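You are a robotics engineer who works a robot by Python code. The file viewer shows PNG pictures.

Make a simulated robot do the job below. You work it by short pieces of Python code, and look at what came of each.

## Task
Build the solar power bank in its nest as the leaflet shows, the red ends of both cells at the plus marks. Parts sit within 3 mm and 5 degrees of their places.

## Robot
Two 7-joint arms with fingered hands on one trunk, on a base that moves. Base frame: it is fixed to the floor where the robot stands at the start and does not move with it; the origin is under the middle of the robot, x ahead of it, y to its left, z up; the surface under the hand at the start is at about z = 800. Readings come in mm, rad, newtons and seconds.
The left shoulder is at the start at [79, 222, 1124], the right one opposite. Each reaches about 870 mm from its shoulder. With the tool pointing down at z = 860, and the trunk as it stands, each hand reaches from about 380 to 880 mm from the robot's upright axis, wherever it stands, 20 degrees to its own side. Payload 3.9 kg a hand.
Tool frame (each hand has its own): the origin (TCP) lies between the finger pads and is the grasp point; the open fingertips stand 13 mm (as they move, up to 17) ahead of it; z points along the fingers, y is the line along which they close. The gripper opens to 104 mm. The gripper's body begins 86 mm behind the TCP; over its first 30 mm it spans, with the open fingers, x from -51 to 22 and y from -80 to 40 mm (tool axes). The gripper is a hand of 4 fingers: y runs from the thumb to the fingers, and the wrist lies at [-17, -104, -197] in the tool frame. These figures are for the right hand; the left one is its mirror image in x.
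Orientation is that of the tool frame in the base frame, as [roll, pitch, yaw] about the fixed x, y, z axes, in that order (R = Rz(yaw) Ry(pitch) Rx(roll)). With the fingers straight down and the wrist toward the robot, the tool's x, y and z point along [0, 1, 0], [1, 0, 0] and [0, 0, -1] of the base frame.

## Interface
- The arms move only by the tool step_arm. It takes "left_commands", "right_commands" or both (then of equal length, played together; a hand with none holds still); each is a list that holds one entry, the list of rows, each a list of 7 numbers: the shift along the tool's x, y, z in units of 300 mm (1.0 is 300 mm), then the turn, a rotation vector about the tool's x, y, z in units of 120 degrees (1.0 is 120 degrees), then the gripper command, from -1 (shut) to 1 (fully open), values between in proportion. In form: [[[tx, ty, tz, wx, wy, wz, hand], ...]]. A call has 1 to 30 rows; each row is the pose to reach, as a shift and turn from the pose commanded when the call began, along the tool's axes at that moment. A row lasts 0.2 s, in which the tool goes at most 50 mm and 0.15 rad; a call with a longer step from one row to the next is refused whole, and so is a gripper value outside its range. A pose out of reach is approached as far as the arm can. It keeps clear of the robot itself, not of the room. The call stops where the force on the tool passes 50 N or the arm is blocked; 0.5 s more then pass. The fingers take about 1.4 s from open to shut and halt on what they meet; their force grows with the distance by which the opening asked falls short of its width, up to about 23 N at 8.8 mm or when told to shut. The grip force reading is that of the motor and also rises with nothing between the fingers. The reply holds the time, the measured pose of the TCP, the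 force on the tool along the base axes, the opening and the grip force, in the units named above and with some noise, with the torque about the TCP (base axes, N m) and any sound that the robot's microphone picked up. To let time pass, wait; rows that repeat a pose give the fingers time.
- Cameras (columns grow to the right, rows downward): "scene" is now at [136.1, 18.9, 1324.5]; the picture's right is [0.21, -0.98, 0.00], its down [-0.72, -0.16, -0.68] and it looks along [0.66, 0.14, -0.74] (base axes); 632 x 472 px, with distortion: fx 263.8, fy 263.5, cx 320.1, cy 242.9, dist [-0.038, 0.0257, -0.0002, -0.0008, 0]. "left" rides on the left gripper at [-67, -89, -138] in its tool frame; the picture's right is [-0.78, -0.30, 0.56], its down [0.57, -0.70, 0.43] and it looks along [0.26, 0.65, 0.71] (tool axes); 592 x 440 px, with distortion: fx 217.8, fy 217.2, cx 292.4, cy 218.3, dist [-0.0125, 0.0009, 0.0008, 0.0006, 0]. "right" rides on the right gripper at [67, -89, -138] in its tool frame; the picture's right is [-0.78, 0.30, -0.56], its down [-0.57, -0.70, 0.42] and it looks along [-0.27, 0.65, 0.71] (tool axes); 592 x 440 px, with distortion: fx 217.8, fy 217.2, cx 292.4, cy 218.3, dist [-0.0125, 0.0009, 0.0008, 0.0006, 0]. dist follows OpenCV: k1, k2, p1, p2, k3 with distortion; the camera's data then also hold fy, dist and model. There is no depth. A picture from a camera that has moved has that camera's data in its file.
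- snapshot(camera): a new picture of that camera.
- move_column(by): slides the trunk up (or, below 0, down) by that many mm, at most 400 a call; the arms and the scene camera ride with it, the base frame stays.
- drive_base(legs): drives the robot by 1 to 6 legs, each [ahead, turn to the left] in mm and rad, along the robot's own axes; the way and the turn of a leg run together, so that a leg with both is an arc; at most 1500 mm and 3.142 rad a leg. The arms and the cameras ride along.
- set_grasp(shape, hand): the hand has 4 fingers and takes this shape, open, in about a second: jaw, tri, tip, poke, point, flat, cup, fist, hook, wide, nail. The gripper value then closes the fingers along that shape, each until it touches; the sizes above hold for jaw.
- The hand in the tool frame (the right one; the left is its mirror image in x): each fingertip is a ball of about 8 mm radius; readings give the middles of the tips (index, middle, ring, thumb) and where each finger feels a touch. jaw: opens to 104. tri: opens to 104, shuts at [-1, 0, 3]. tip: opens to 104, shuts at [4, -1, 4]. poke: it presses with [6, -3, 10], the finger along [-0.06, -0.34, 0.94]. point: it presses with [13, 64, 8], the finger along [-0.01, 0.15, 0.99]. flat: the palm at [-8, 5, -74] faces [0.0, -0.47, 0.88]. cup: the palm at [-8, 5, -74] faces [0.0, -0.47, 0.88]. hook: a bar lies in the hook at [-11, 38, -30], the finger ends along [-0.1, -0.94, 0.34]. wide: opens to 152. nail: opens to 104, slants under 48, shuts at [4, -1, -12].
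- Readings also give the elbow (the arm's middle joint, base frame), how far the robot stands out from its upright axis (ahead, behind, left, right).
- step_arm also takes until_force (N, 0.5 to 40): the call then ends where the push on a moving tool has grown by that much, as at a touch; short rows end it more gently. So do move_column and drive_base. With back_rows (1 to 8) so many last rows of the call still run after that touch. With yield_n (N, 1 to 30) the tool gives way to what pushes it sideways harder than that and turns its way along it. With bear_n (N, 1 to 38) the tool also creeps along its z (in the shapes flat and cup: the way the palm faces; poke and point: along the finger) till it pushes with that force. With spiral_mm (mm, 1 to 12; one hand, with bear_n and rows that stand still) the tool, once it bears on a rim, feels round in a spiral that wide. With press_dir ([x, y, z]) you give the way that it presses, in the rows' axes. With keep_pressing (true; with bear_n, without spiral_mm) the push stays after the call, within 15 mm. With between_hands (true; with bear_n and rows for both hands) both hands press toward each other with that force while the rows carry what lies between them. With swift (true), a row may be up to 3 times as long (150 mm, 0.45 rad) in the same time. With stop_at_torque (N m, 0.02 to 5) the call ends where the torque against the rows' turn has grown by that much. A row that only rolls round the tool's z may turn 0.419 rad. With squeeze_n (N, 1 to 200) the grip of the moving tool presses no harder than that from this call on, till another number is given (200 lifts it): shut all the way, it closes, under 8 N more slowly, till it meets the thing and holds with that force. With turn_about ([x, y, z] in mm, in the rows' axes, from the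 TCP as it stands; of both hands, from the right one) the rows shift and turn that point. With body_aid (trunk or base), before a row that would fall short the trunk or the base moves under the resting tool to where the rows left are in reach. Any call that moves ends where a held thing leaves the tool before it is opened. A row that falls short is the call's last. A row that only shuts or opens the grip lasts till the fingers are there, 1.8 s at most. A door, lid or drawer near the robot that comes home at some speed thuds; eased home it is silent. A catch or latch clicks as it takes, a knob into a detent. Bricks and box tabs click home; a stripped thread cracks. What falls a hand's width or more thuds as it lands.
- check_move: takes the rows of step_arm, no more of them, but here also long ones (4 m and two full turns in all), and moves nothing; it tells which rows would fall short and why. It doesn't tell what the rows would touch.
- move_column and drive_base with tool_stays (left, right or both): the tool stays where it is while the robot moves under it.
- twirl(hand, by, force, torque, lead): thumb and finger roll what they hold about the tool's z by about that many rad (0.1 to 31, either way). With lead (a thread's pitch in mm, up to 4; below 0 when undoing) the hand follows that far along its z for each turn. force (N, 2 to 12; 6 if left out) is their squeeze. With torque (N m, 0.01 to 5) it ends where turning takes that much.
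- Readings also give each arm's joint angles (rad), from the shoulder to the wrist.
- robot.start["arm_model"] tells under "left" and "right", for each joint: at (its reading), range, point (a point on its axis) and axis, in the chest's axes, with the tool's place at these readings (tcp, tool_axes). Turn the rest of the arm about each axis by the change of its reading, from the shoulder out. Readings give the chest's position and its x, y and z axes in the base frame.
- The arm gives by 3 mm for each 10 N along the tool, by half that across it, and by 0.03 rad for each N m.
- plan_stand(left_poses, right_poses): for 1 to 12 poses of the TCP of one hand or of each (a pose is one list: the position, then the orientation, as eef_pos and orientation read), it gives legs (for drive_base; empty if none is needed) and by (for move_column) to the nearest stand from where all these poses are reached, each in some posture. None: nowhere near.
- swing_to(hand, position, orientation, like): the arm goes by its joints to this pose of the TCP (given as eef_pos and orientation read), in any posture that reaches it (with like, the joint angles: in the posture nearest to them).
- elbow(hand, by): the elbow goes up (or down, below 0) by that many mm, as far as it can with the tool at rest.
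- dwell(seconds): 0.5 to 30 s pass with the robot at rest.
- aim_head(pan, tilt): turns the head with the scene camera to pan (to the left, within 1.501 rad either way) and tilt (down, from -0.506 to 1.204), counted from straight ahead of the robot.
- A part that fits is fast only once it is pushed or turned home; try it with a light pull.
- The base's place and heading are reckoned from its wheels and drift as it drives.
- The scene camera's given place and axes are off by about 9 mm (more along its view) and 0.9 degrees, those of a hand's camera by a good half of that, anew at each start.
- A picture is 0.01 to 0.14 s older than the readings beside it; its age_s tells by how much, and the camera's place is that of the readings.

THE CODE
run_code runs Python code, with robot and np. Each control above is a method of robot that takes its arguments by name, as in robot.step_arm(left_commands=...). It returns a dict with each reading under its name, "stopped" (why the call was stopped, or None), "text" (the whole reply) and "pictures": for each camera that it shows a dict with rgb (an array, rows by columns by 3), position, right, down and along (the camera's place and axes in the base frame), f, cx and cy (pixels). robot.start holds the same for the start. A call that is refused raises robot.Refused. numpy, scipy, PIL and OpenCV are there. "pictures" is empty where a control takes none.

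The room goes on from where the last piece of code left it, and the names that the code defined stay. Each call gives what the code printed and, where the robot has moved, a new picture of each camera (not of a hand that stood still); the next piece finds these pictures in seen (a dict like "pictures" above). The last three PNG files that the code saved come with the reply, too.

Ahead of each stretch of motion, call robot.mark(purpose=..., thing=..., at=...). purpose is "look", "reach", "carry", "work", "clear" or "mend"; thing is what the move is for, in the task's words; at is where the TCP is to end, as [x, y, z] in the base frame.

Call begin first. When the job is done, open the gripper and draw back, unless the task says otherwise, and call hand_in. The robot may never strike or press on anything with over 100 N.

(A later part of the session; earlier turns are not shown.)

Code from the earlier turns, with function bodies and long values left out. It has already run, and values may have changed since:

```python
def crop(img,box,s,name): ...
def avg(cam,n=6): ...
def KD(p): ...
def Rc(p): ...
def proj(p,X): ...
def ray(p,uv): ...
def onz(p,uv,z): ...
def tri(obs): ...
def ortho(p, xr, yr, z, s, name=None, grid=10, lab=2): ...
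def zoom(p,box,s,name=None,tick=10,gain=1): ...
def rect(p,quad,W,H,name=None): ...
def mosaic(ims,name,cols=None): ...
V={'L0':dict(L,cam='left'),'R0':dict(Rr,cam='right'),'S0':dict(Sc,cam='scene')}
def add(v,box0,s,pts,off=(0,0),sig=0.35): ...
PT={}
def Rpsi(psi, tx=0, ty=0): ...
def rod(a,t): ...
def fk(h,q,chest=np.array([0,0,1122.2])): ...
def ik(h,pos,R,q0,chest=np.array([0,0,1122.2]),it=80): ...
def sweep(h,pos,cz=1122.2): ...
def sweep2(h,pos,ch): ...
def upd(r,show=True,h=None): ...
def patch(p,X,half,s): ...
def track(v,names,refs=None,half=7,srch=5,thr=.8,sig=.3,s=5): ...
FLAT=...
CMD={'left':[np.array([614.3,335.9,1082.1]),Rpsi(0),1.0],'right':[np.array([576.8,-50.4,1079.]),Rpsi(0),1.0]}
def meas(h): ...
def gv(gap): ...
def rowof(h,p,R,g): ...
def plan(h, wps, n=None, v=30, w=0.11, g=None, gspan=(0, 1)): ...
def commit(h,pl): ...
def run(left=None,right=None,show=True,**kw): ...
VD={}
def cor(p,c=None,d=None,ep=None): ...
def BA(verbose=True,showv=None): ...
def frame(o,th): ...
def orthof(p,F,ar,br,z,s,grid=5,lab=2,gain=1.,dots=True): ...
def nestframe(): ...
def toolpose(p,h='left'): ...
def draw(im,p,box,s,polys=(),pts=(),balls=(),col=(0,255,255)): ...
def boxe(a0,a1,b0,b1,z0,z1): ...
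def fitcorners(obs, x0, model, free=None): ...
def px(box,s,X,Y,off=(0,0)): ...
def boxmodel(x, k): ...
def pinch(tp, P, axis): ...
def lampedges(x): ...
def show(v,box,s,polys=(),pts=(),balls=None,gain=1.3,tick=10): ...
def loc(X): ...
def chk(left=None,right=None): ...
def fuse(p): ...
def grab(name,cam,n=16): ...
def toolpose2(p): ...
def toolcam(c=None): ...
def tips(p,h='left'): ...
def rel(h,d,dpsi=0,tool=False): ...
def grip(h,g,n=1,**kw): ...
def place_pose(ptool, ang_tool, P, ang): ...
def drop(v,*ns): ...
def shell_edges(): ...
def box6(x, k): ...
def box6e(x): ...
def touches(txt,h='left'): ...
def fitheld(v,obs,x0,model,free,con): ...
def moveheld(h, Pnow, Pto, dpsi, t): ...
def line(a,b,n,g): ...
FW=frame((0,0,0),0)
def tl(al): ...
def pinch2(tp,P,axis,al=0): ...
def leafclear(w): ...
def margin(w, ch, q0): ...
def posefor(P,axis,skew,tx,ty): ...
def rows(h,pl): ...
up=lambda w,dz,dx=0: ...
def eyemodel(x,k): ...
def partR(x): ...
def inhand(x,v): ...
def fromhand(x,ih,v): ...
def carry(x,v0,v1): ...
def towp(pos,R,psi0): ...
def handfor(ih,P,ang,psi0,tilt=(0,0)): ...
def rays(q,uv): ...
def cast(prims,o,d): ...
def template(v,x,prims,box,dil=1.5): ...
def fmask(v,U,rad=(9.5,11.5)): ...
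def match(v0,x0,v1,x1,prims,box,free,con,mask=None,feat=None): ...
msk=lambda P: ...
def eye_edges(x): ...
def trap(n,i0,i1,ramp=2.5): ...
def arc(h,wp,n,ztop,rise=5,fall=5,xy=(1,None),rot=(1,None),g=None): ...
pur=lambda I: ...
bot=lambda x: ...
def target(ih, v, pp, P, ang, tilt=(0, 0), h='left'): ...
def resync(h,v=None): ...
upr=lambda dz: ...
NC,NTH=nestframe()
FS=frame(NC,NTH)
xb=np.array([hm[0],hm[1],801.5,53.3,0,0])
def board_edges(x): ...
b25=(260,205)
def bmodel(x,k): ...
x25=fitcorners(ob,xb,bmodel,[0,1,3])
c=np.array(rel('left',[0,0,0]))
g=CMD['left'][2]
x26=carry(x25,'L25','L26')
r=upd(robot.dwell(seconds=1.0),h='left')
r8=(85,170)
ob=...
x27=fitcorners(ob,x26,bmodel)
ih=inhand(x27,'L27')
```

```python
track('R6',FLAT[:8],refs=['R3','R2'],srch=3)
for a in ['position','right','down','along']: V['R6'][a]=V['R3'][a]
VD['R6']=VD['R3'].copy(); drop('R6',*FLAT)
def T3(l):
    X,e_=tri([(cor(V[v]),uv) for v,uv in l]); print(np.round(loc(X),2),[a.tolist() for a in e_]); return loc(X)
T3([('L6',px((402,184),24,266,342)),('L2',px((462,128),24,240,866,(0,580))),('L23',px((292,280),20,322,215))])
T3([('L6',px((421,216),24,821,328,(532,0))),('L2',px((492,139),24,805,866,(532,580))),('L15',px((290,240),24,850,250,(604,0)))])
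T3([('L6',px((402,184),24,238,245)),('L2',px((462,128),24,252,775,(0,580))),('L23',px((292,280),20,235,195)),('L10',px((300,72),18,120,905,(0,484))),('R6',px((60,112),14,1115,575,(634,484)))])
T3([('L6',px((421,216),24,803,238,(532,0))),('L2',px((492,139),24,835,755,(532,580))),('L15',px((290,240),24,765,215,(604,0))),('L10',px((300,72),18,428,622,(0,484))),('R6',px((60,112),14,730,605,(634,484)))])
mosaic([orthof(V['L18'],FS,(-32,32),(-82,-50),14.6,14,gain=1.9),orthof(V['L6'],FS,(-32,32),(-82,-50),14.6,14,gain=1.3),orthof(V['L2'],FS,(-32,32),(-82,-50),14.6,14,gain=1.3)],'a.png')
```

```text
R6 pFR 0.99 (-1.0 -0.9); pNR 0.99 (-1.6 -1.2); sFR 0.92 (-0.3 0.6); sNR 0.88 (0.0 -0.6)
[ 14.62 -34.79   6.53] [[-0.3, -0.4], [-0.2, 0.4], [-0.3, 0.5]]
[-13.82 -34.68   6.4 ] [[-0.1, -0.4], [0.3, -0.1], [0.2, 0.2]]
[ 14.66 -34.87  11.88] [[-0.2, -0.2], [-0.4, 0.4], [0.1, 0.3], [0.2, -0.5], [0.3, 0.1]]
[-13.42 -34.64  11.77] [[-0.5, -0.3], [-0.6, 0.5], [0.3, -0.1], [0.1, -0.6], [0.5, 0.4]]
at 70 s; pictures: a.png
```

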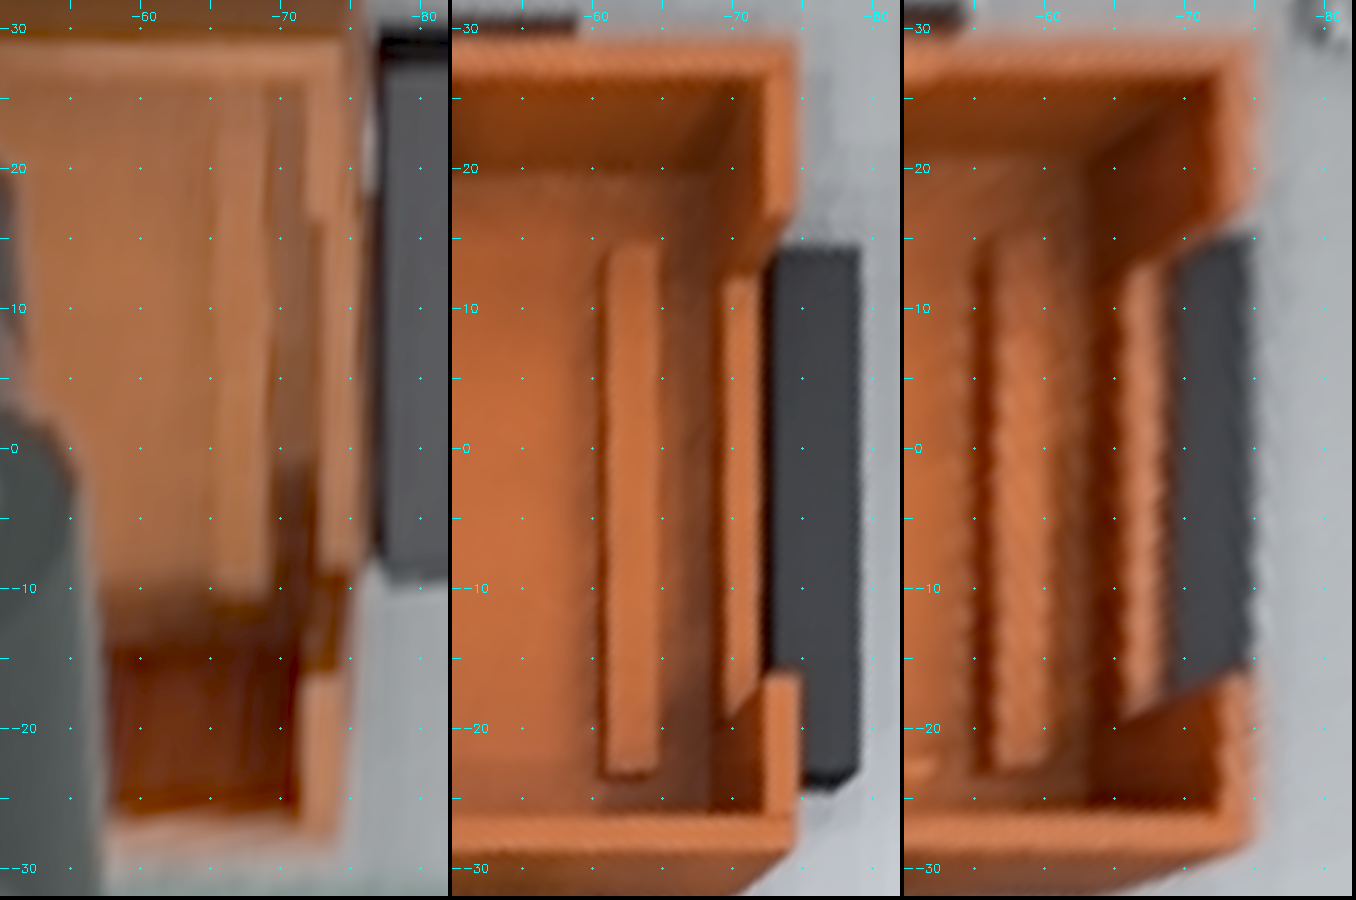

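```python
ih=inhand(x27,'L27'); ih=(ih[0]+np.array([0.25,0.5,0.8]),ih[1])
PIN=np.array([0.45,-34.75])
wp=handfor(ih,FS((PIN[0],PIN[1]-0.5,13+1.6+3.5)),NTH,-172,tilt=(-5,0)); print(wp)
pl=arc('left',wp,16,848,rise=5,fall=5,xy=(2,13),rot=(1,13))
for q,_ in pl:
    Rm=Rpsi(*q[3:]); C_=[loc(q[:3]+Rm@(ih[0]+ih[1]@np.array(k))) for k in [(22,8.3,-1.6),(-22,8.3,-1.6)]]; print(np.round(C_,0).tolist(),end=' ')
if chk(pl):
    r=run(pl)
    p=grab('L28','left',24); track('L28',FLAT[:12],srch=4); grab('R9','right',16)
    x28=fromhand(x27,ih,'L28')
    mosaic([show('L28',(265,205,365,300),11,board_edges(x28)+shell_edges(),gain=1.5,tick=5,balls=[])],'a.png')
```

```text
[ 538.47953634  -14.80837087  829.72972046 -171.76581146    3.40662362    5.23232696]
max step mm 15 deg 5.8
[[-21.0, -151.0, 4.0], [-46.0, -187.0, 7.0]] [[-20.0, -150.0, 13.0], [-46.0, -186.0, 17.0]] [[-18.0, -146.0, 23.0], [-45.0, -180.0, 26.0]] [[-13.0, -137.0, 32.0], [-44.0, -168.0, 35.0]] [[-9.0, -123.0, 35.0], [-43.0, -150.0, 38.0]] [[-4.0, -106.0, 35.0], [-41.0, -131.0, 37.0]] [[1.0, -91.0, 35.0], [-38.0, -111.0, 37.0]] [[5.0, -76.0, 35.0], [-35.0, -92.0, 36.0]] [[10.0, -61.0, 35.0], [-32.0, -73.0, 36.0]] [[15.0, -47.0, 34.0], [-29.0, -55.0, 35.0]] [[19.0, -36.0, 34.0], [-25.0, -39.0, 34.0]] [[22.0, -29.0, 32.0], [-22.0, -30.0, 32.0]] [[22.0, -27.0, 27.0], [-22.0, -27.0, 27.0]] [[22.0, -27.0, 22.0], [-22.0, -27.0, 22.0]] [[22.0, -27.0, 17.0], [-22.0, -27.0, 17.0]] [[22.0, -27.0, 16.0], [-22.0, -27.0, 16.0]] ['every row is in reach']
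left t 73.4 pos [538.8, -15.2, 827.3] psi -171.2 z [ 0.077 -0.082 -0.994] F [0.1, -0.2, -0.4] T [0.0, 0.01, -0.03] gap 26.2 gf 8.6 stop None
   | left_touch: [[-5.8, 15.6, -6.0], -, -, [-0.8, -17.6, -4.8]] | left joints allow a turn about the tool's z of: [1.92, -1.92]
   meas-cmd left [ 0.3 -0.4 -2.4] [-0.07 -0.24  0.41] tips [-8.4, 19.9, -12.1] [-0.6, -22.1, -12.8] q [1.592, 0.667, -1.602, 1.721, 2.272, -1.274, -1.871]
L28 pNL 0.99 (0.4 0.2); pNR 0.85 (0.5 0.2); sNL 0.93 (1.6 -0.5); plusF 0.92 (0.6 0.0); plusN 0.83 (0.8 0.1); minF 0.86 (0.9 -0.2); minN 0.82 (1.0 -0.0)
at 73 s; pictures: scene, left, a.png
```

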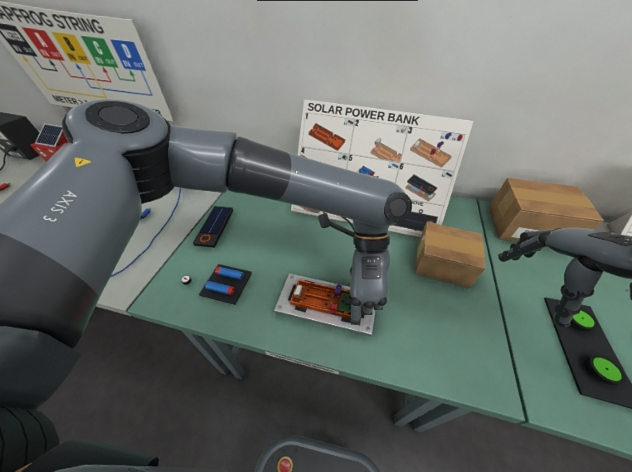

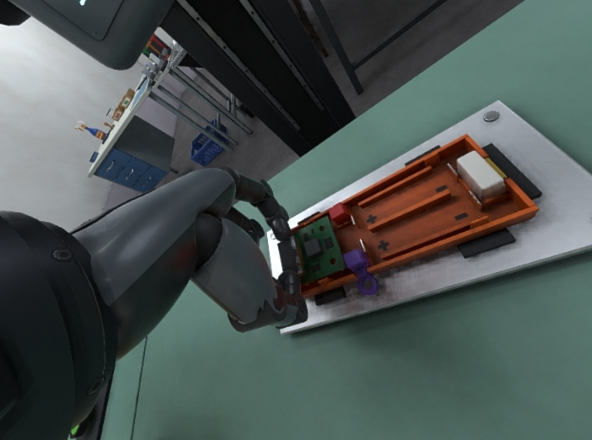

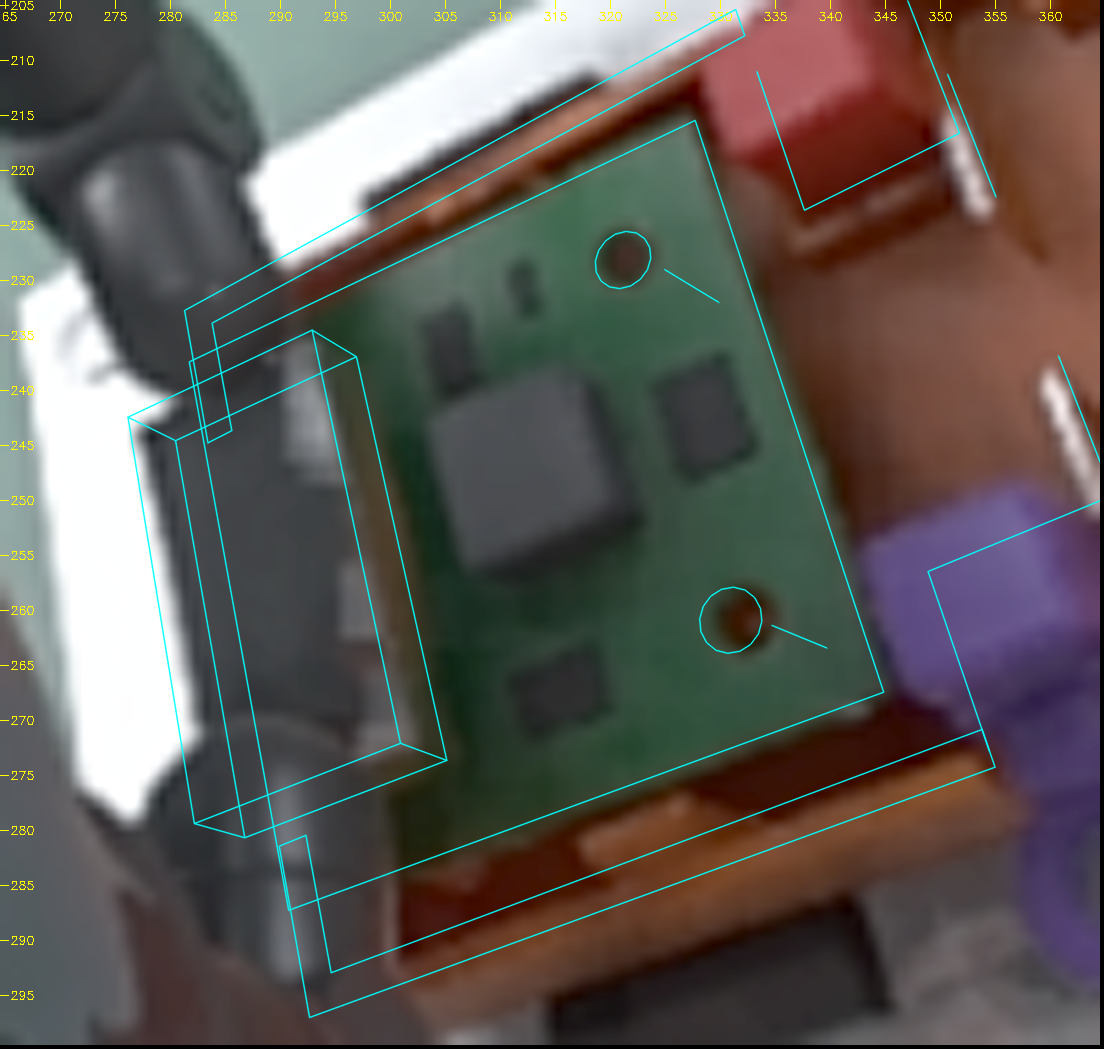

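```python
mosaic([zoom(V['L28'],(345,95,545,275),6,tick=20,gain=1.2)],'a.png')
for a in ['position','right','down','along']: V['R9'][a]=V['R3'][a]
VD['R9']=VD['R3'].copy()
mosaic([draw(zoom(V['R9'],(35,85,145,165),10,gain=1.6),V['R9'],(35,85,145,165),10,polys=board_edges(x28))],'b.png')
```

```text
at 73 s; pictures: a.png, b.png
```

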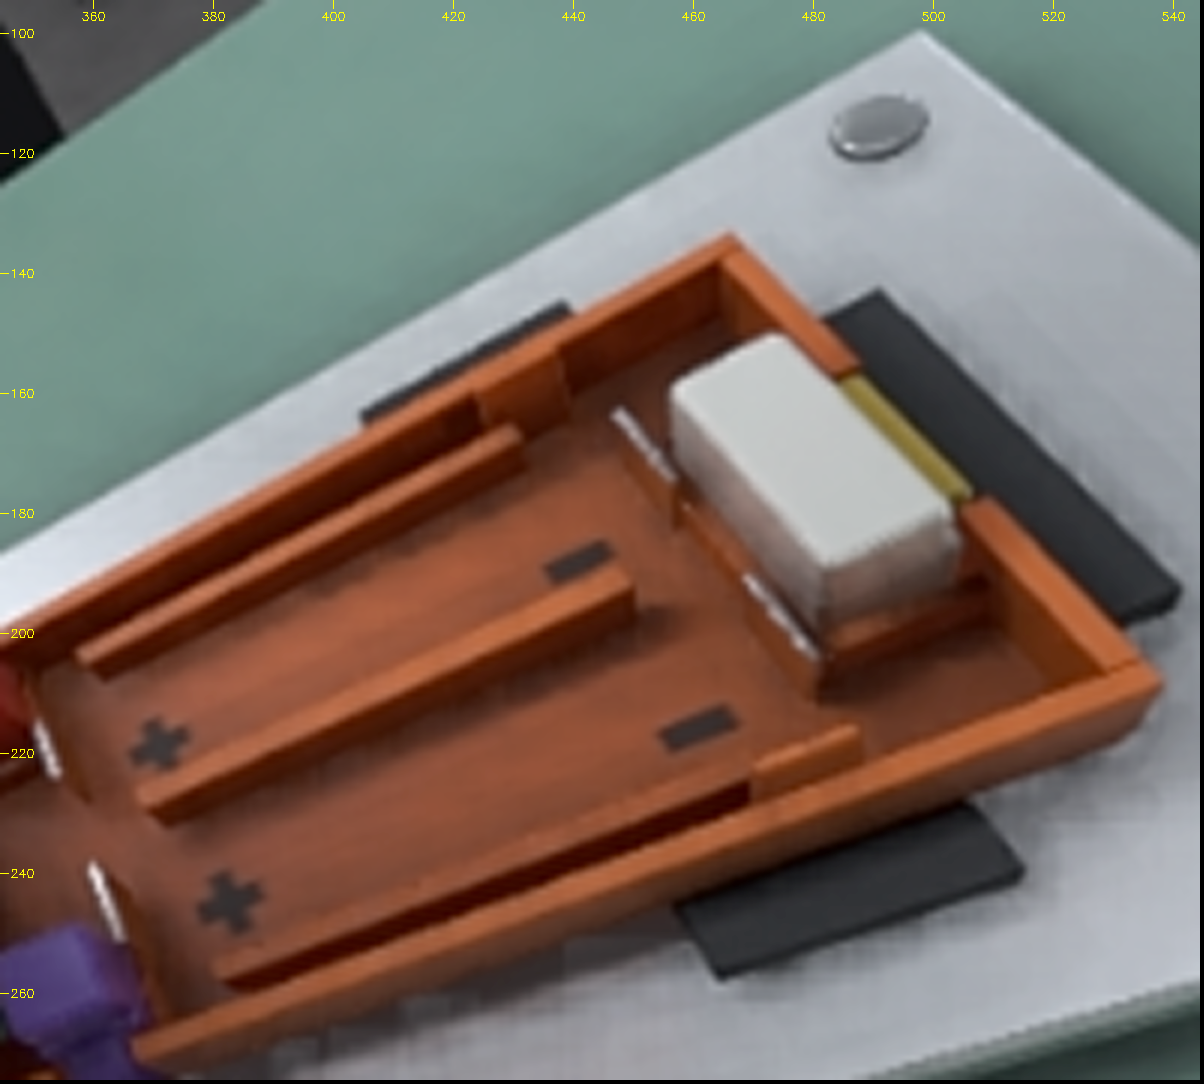

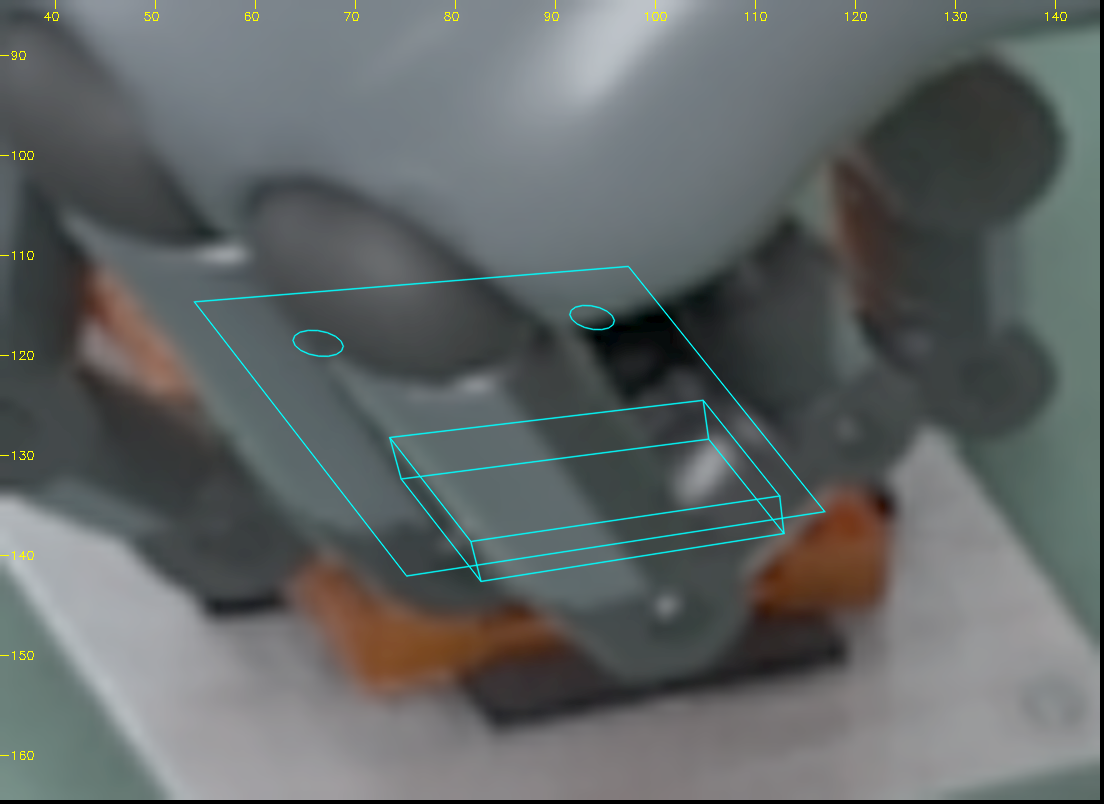

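```python
add('L28',(345,95),6,dict(pNL=(922,29),sNL=(879,127),shNL=(733,231),shFL=(1167,678),cN2=(617,409),cN1=(678,479),cF2=(747,575),cF1=(817,657),plusN=(160,745),plusF=(231,902),minN=(579,563),minF=(699,728),ls2=(667,387),ls1=(824,571),winN=(862,368),winF=(992,496)))
nm=BA(showv=['L28']); NC0,NTH0=NC,NTH; NC,NTH=nestframe(); FS=frame(NC,NTH); print(NC-NC0,NTH-NTH0)
def pins():
    a=T3([('L6',px((402,184),24,252,293)),('L2',px((462,128),24,246,820,(0,580))),('L23',px((292,280),20,278,205))])
    b=T3([('L6',px((421,216),24,812,283,(532,0))),('L2',px((492,139),24,820,810,(532,580))),('L15',px((290,240),24,808,233,(604,0)))])
    return (a+b)/2
PIN=pins()[:2]; print(PIN)
b28=(265,205)
ob=[('L28',px(b28,11,628,257),(-14,0,0)),('L28',px(b28,11,744,619),(14,0,0)),('L28',px(b28,11,697,113),(-21.6,8.2,0)),('L28',px(b28,11,893,692),(22,8.2,0)),('L28',px(b28,11,138,428),(-16,-39,6.4))]
BRD=[('box',(-22,-37,-1.6),(22,8.3,0)),('box',(-16,-39.3,0),(16,-22.5,6.4)),('box',(-6,-16,0),(6,-4.5,5.2))]
def blk(x,v='L28'):
    t,R=toolpose2(V[v]); return [R.T@(bmodel(x,k)-t) for k in [(-16,-30.7,6.4),(16,-30.7,6.4)]]
x28=fromhand(x27,ih,'L28')
conb=lambda x,c:[((blk(x)[0][1]+blk(x)[1][1])/2+1.05)/.25,(blk(x)[0][2]-blk(x)[1][2]+2.2)/.6,(x[4]+5.3)/2]
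xa=fitheld('L28',ob,x28,bmodel,[0,1,2,3,4,5],conb); print(np.round(loc(xa[:3]),2),xa[3]-NTH,np.round(blk(xa),1))
x27b=fromhand(x27,ih,'L27')
xm=match('L27',x27b,'L28',xa,BRD,(295,205,350,290),[0,1,2,3,4,5],conb,mask=lambda P:(P[:,1]>-19)&(np.abs(P[:,0])<19.5)&(P[:,1]<6)&(np.hypot(np.abs(P[:,0])-14,P[:,1])>3.5)); print(np.round(loc(xm[:3]),2),xm[3]-NTH,np.round(blk(xm),1))
```

```text
left [ 0.47 -0.99 -5.99] [ 0.02  0.4  -0.68] sd [0.39 0.31 0.45] [0.05 0.05 0.04]
right [-0.49  2.7   1.7 ] [ 0.1  -0.16 -0.5 ] sd [0.87 0.76 0.87] [0.1  0.13 0.08]
scene [ 3.37 -4.85  5.02] [-0.56  0.76 -0.13] sd [1.48 1.62 0.92] [0.15 0.13 0.09]
L28 rms 0.30 d [-0.4 -0.   0.1] [-0.01  0.02 -0.  ] {'shFL': [0.0, 1.3]}
[0.08536318 0.06931708 0.05061363] 0.011136310321519183
[ 14.51 -34.91   9.37] [[-0.2, -0.3], [-0.2, 0.3], [-0.2, 0.4]]
[-13.85 -34.68   9.46] [[-0.3, -0.3], [0.1, 0.1], [0.2, -0.1]]
[  0.32989644 -34.79771255]
fit [538.92  21.56 825.59  -1.72  -3.62   1.44] res [-0.6  0.1 -0.8 -0.4 -0.6  2.3  0.1 -1.   1.5 -1.9 -1.6 -1.8  0.8] in tool [-36.03  -6.28  -1.2 ]
[ -0.56 -35.26  14.99] 0.8371452703277009 [[ -8.4  14.2  -8.7]
 [ -2.8 -17.1  -5.4]]
match [537.54  20.13 822.03   1.95  -6.75  -3.18] rms 6.6 n 1328 in tool [-35.14  -4.48   2.36]
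[ -1.87 -36.76  11.43] 4.5027208963715815 [[ -6.7  14.8  -5.3]
 [ -3.  -17.   -4.8]]
at 73 s; pictures: none, as the robot has not moved
```

```python
V['L28']['rgb']=avg('left',40)['rgb']
def pinedges(z=11.3):
    th=np.linspace(0,2*np.pi,17); return [FS(np.c_[PIN[0]+s_*14.1+1.7*np.cos(th),PIN[1]+1.7*np.sin(th),z+0*th]) for s_ in(-1,1)]
def holes(v,x):
    ims=[]
    for s_ in(-14,14):
        u=np.round(proj(cor(V[v]),bmodel(x,(s_,0,0)))).astype(int); bb=(u[0]-9,u[1]-9,u[0]+11,u[1]+9)
        ims+=[show(v,bb,28,board_edges(x)+pinedges(),pts=[FS((PIN[0]+s_*14.1/14,PIN[1],13))],gain=2.2,tick=5,balls=[]),zoom(V[v],bb,28,gain=2.4,tick=5)]
    return ims
mosaic(holes('L28',xa),'a.png',2)
```

```text
at 73 s; pictures: a.png
```

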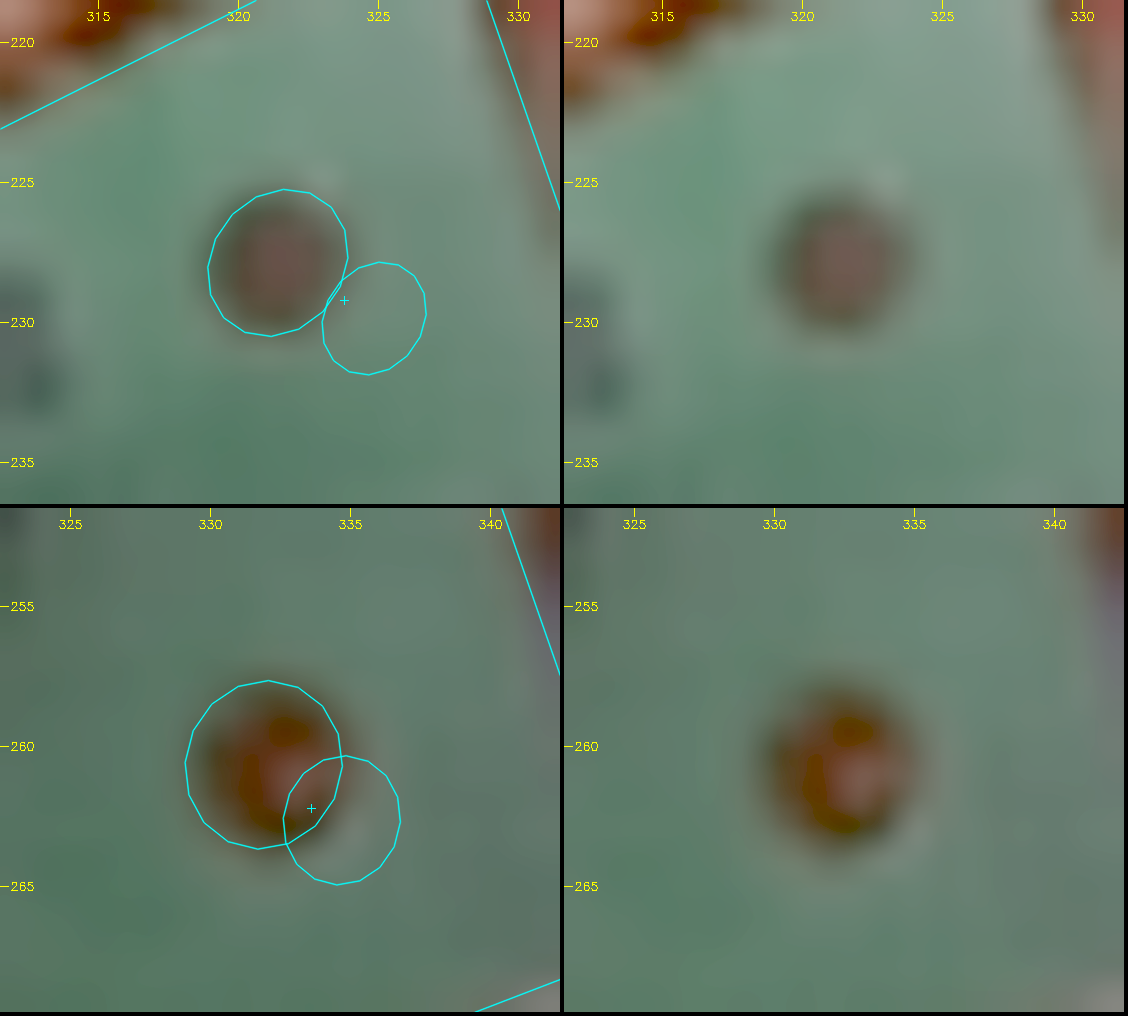

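```python
ih=inhand(xa,'L28'); g=CMD['left'][2]
W_=[target(ih,'L28',[0,0,0],FS((0.33,-34.8,z)),NTH,(-4.3,0.7)) for z in (14.9,14.2,13.3,12.6)]
r=run([(a,g) for a in W_],until_force=1.5)
if r['stopped']: resync('left')
p=grab('L29','left',32); track('L29',['pNL','sNL','plusF','plusN','minF','minN','shNL','shFL','cF1','cN2'],refs=['L28'],srch=3); nm=BA(False)
x29=fromhand(xa,ih,'L29'); print(np.round(loc(x29[:3]),2),x29[3]-NTH,x29[4:6])
mosaic(holes('L29',x29),'a.png',2)
mosaic([show('L29',(265,205,365,300),10,board_edges(x29),gain=1.6,tick=5,balls=[])],'b.png')
```

```text
left t 74.4 pos [538.4, -15.1, 825.8] psi -172.4 z [ 0.089 -0.093 -0.992] F [1.3, 1.1, 0.4] T [-0.02, 0.03, -0.01] gap 26.2 gf 9.3 stop None
   | left_touch: [[-4.9, 15.2, -6.7], -, -, [-0.7, -17.1, -4.7]] | left joints allow a turn about the tool's z of: [1.92, -2.094]
   meas-cmd left [-0.5 -0.8 -2. ] [ 0.11 -0.34 -0.03] tips [-8.4, 19.9, -12.1] [-0.6, -22.1, -12.8] q [1.59, 0.674, -1.602, 1.737, 2.257, -1.267, -1.887]
L29 pNL 1.00 (0.0 -0.6); sNL 0.99 (-0.1 -0.7); plusF 0.98 (0.2 -0.8); plusN 0.98 (0.1 -0.8); minF 0.98 (0.2 -0.7); minN 0.99 (0.3 -0.8); shNL 1.00 (0.0 -0.8); shFL 1.00 (-0.4 -0.4); cF1 0.98 (0.2 -0.8); cN2 0.99 (-0.1 -0.8)
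[  0.71 -34.74  13.41] -0.5327129244703772 [-4.14048804  0.50465548]
at 74 s; pictures: scene, a.png, b.png
```

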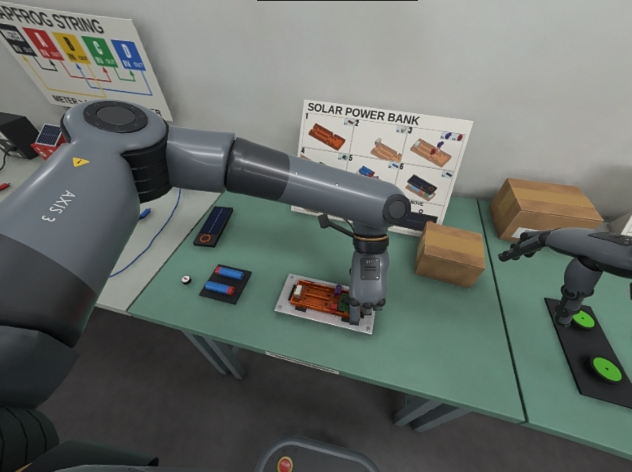

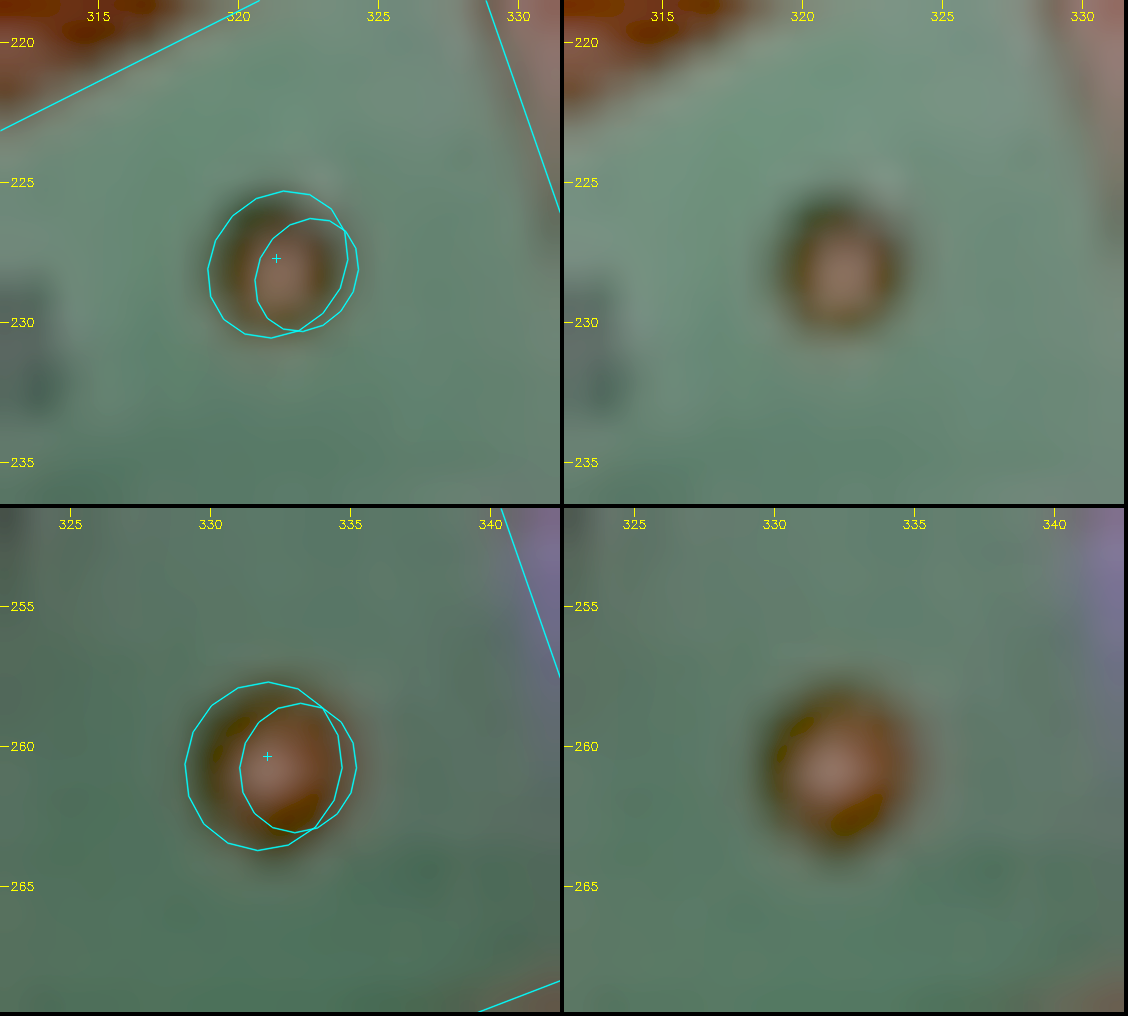

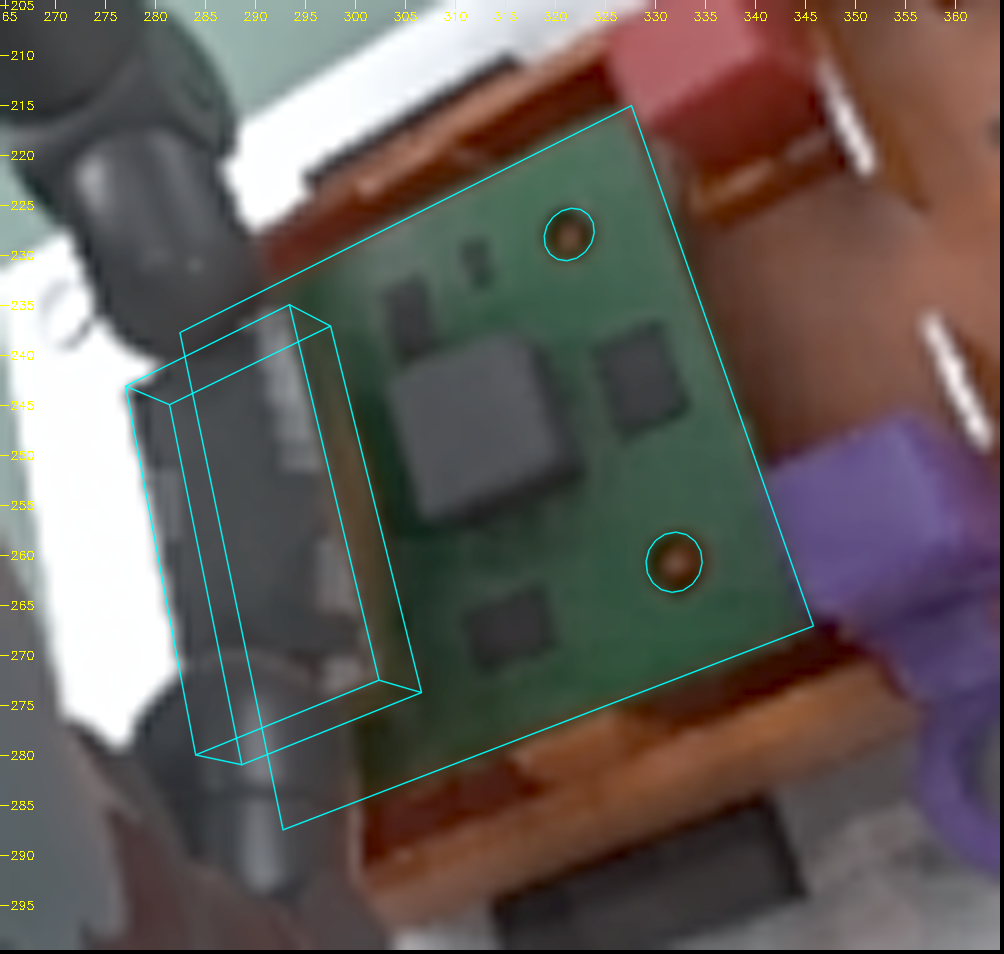

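```python
c=np.array(rel('left',[0,0,0]))
r=run([(up(c,-z),g) for z in (1,2,3,4,5)],until_force=2)
if r['stopped']: resync('left')
p=grab('L30','left',24); track('L30',['pNL','sNL','plusF','plusN','minF','minN','shNL','shFL','cF1','cN2'],refs=['L28'],srch=3); nm=BA(False)
x30=fromhand(xa,ih,'L30'); print(np.round(loc(x30[:3]),2),x30[3]-NTH,x30[4:6])
mosaic([show('L30',(265,205,365,300),10,board_edges(x30),gain=1.6,tick=5,balls=[])],'b.png')
```

```text
left t 75.8 pos [538.7, -14.0, 823.2] psi -172.4 z [ 0.089 -0.093 -0.992] F [-0.9, -0.5, 0.6] T [-0.01, 0.02, 0.0] gap 26.3 gf 9.0 stop stopped in row 5 (left hand): the force on the tool changed by as much as was asked; the commanded pose now lies on the row's line, as far along as the tool got
   | left_touch: [[-5.5, 16.7, -7.2], -, -, [-1.4, -16.4, -5.2]] | left joints allow a turn about the tool's z of: [1.92, -2.094] | stopped in row 5 (left hand): the force on the tool changed by as much as was asked; the commanded pose now lies on the row's line, as far along as the tool got
   meas-cmd left [0. 0. 0.] [ 0.11 -0.34 -0.03] tips [-9.2, 19.1, -11.4] [-1.2, -22.7, -13.1] q [1.585, 0.67, -1.602, 1.733, 2.251, -1.265, -1.888]
L30 pNL 1.00 (0.1 0.6); sNL 0.99 (-0.0 0.5); plusF 0.99 (0.1 0.9); plusN 0.99 (-0.0 0.8); minF 0.98 (0.1 1.1); minN 0.99 (0.2 0.9); shNL 1.00 (0.0 1.0); shFL 0.99 (-0.2 1.2); cF1 0.97 (0.3 1.0); cN2 0.99 (-0.0 0.9)
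[  0.84 -35.02  10.79] -0.5944229331603776 [-4.14243559  0.51872055]
at 76 s; pictures: scene, left, b.png
```

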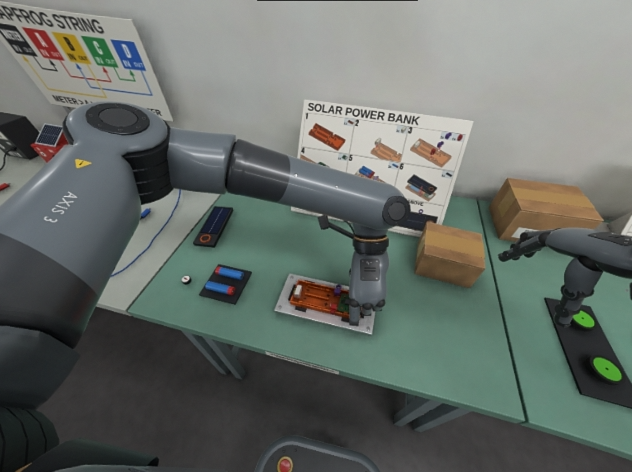

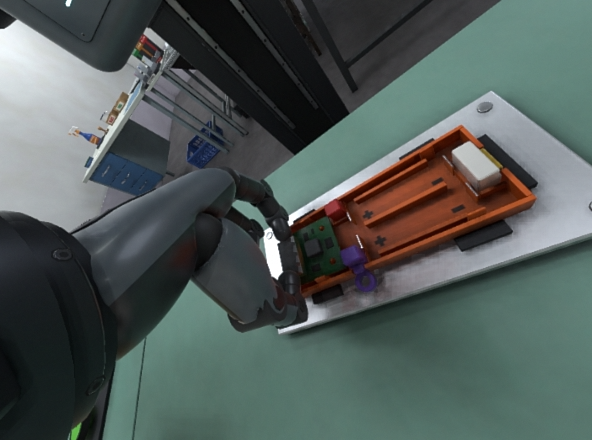

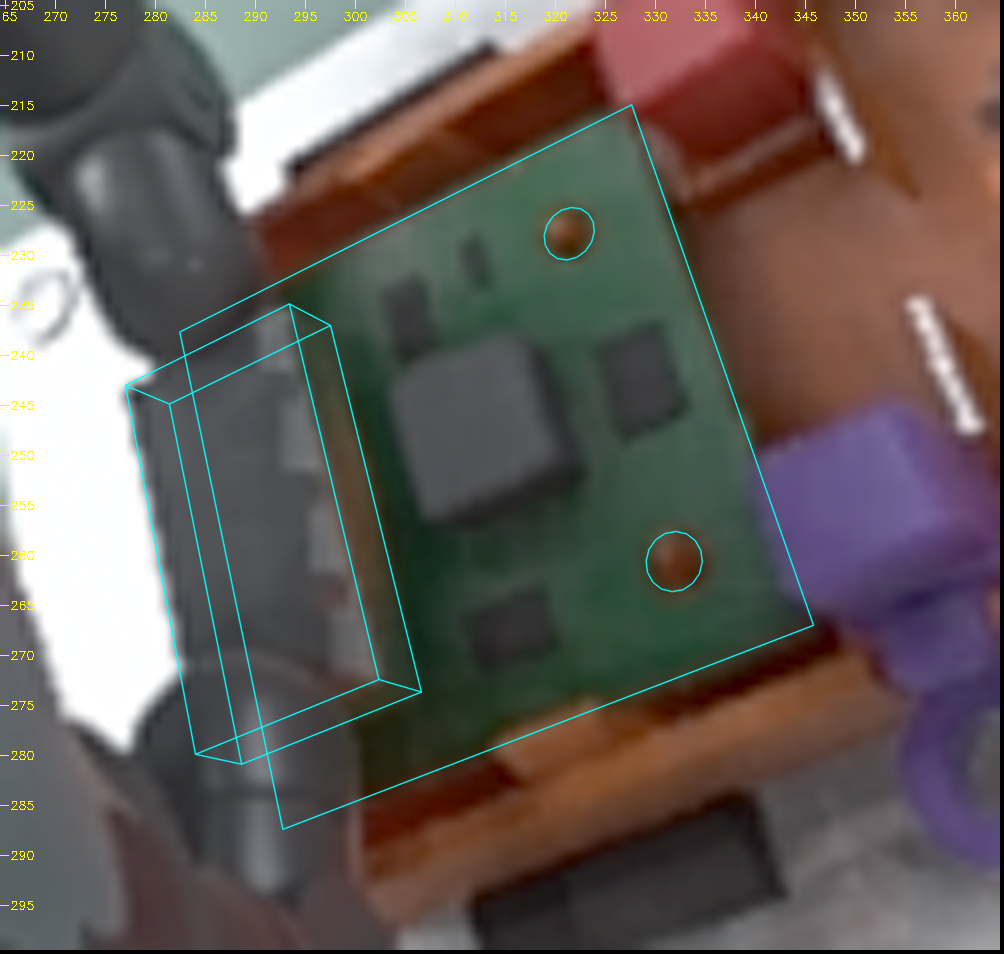

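```python
robot.mark(purpose='clear',thing='board',at=list(CMD['left'][0]+[0,0,18]))
g=gv(37); c=np.array(rel('left',[0,0,0]))
r=run([(up(c,z),g) for z in (0,.4,1.2,5,11,16,18)])
p=grab('L31','left',24); track('L31',['pNL','sNL','plusF','plusN','minF','minN','shNL','shFL','cF1','cN2'],refs=['L28'],srch=3); nm=BA(False)
xs=np.array(list(FS((PIN[0],PIN[1],8.0)))+[NTH,0,0])
mosaic([show('L31',(275,215,370,305),11,board_edges(xs)+shell_edges(),gain=1.6,tick=5,balls=[])],'a.png')
grab('R10','right',16); mosaic([zoom(V['R10'],(35,85,145,165),10,gain=1.6)],'b.png')
```

```text
left t 78.5 pos [537.1, -14.5, 842.6] psi -172.4 z [ 0.09  -0.093 -0.992] F [0.8, 0.0, 0.0] T [0.02, 0.03, -0.01] gap 37.5 gf 0.0 stop None
   | left joints allow a turn about the tool's z of: [1.92, -2.094]
   meas-cmd left [-1.6 -0.5  1.4] [ 0.01 -0.06  0.01] tips [-9.7, 26.9, -11.3] [-1.4, -27.6, -12.8] q [1.604, 0.693, -1.576, 1.752, 2.267, -1.292, -1.873]
L31 pNL 0.99 (-1.2 0.6); sNL 0.99 (-1.4 0.7); plusF 0.97 (-1.3 0.4); plusN 0.98 (-1.3 0.5); minF 0.96 (-1.1 0.6); minN 0.99 (-1.0 0.5); shNL 1.00 (-1.4 0.9); shFL 0.99 (-1.4 0.9); cF1 0.96 (-1.2 0.6); cN2 0.99 (-1.2 0.6)
at 79 s; pictures: scene, left, a.png, b.png
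```

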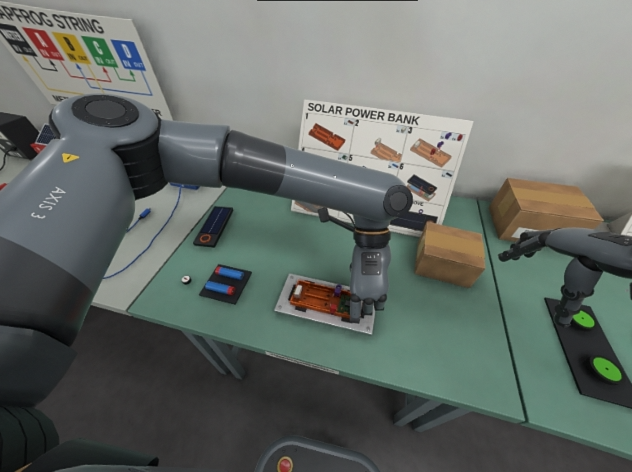

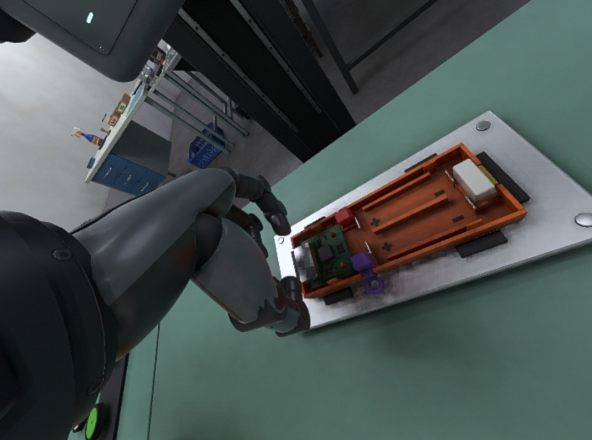

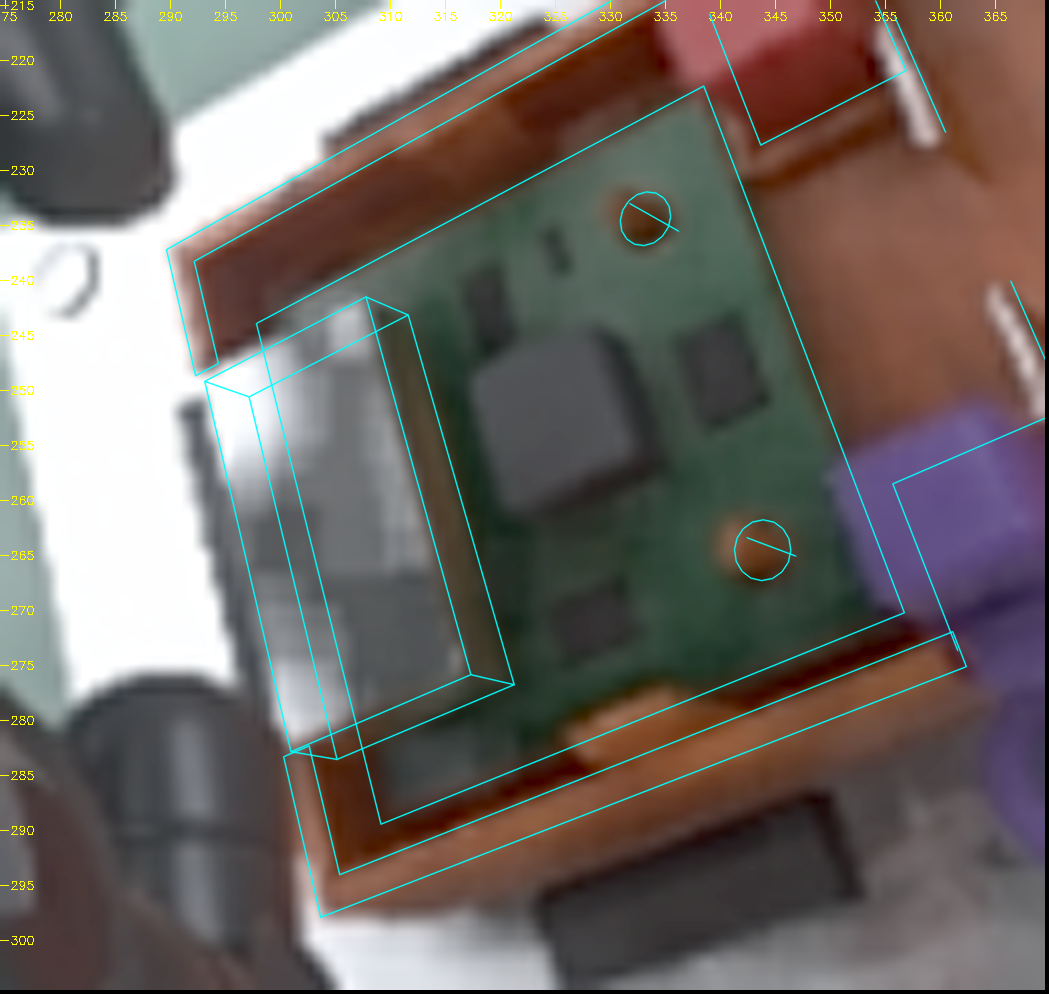

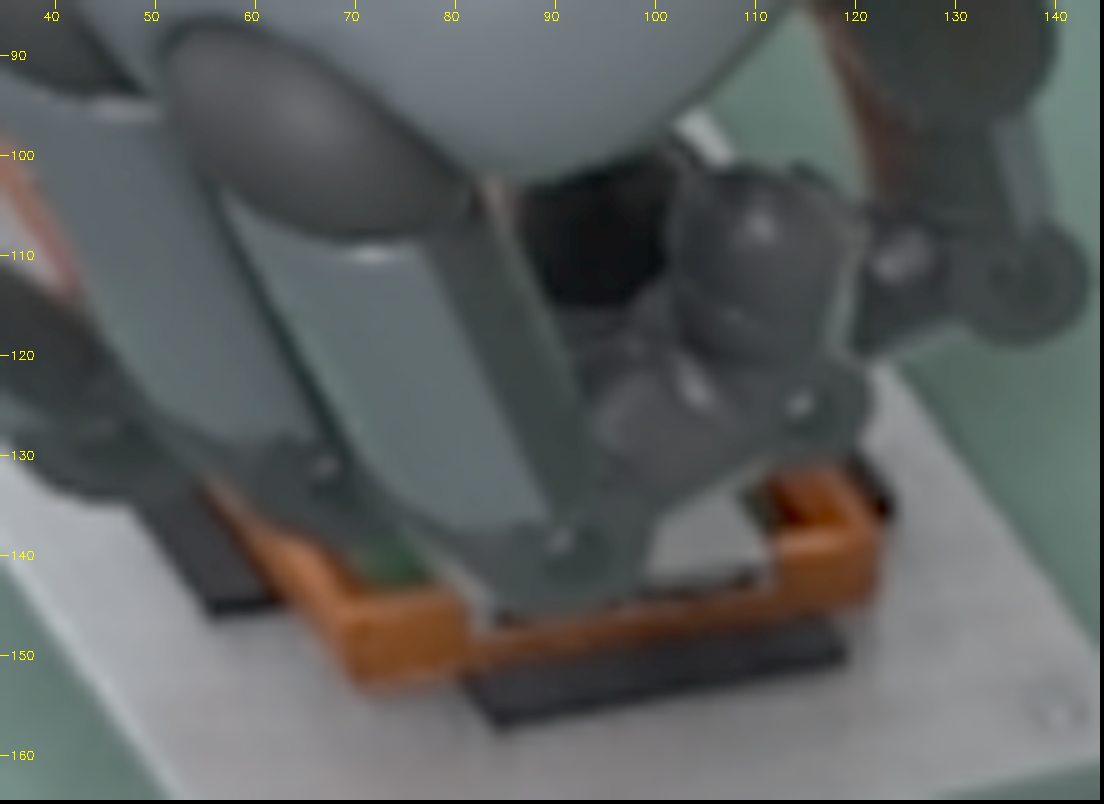

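```python
mosaic([zoom(V['L10'],(468,135,592,312),7,gain=1.2),zoom(V['L11'],(475,125,592,300),4,gain=1.2)],'a.png')
mosaic([zoom(V['L2'],(250,320,335,395),8,gain=1.3),zoom(V['L6'],(145,285,215,368),8,gain=1.4)],'b.png')
mosaic([orthof(V['L1'],FW,(505,590),(255,345),812,7.5,gain=1.2),orthof(V['L0'],FW,(505,590),(255,345),812,7.5,gain=1.2)],'c.png')
print(PT['mFL'],PT['mNR'])
```

```text
[589.13820508 340.39582669 802.78635548] [495.7886773  253.5509958  802.74240076]
at 79 s; pictures: a.png, b.png, c.png
```

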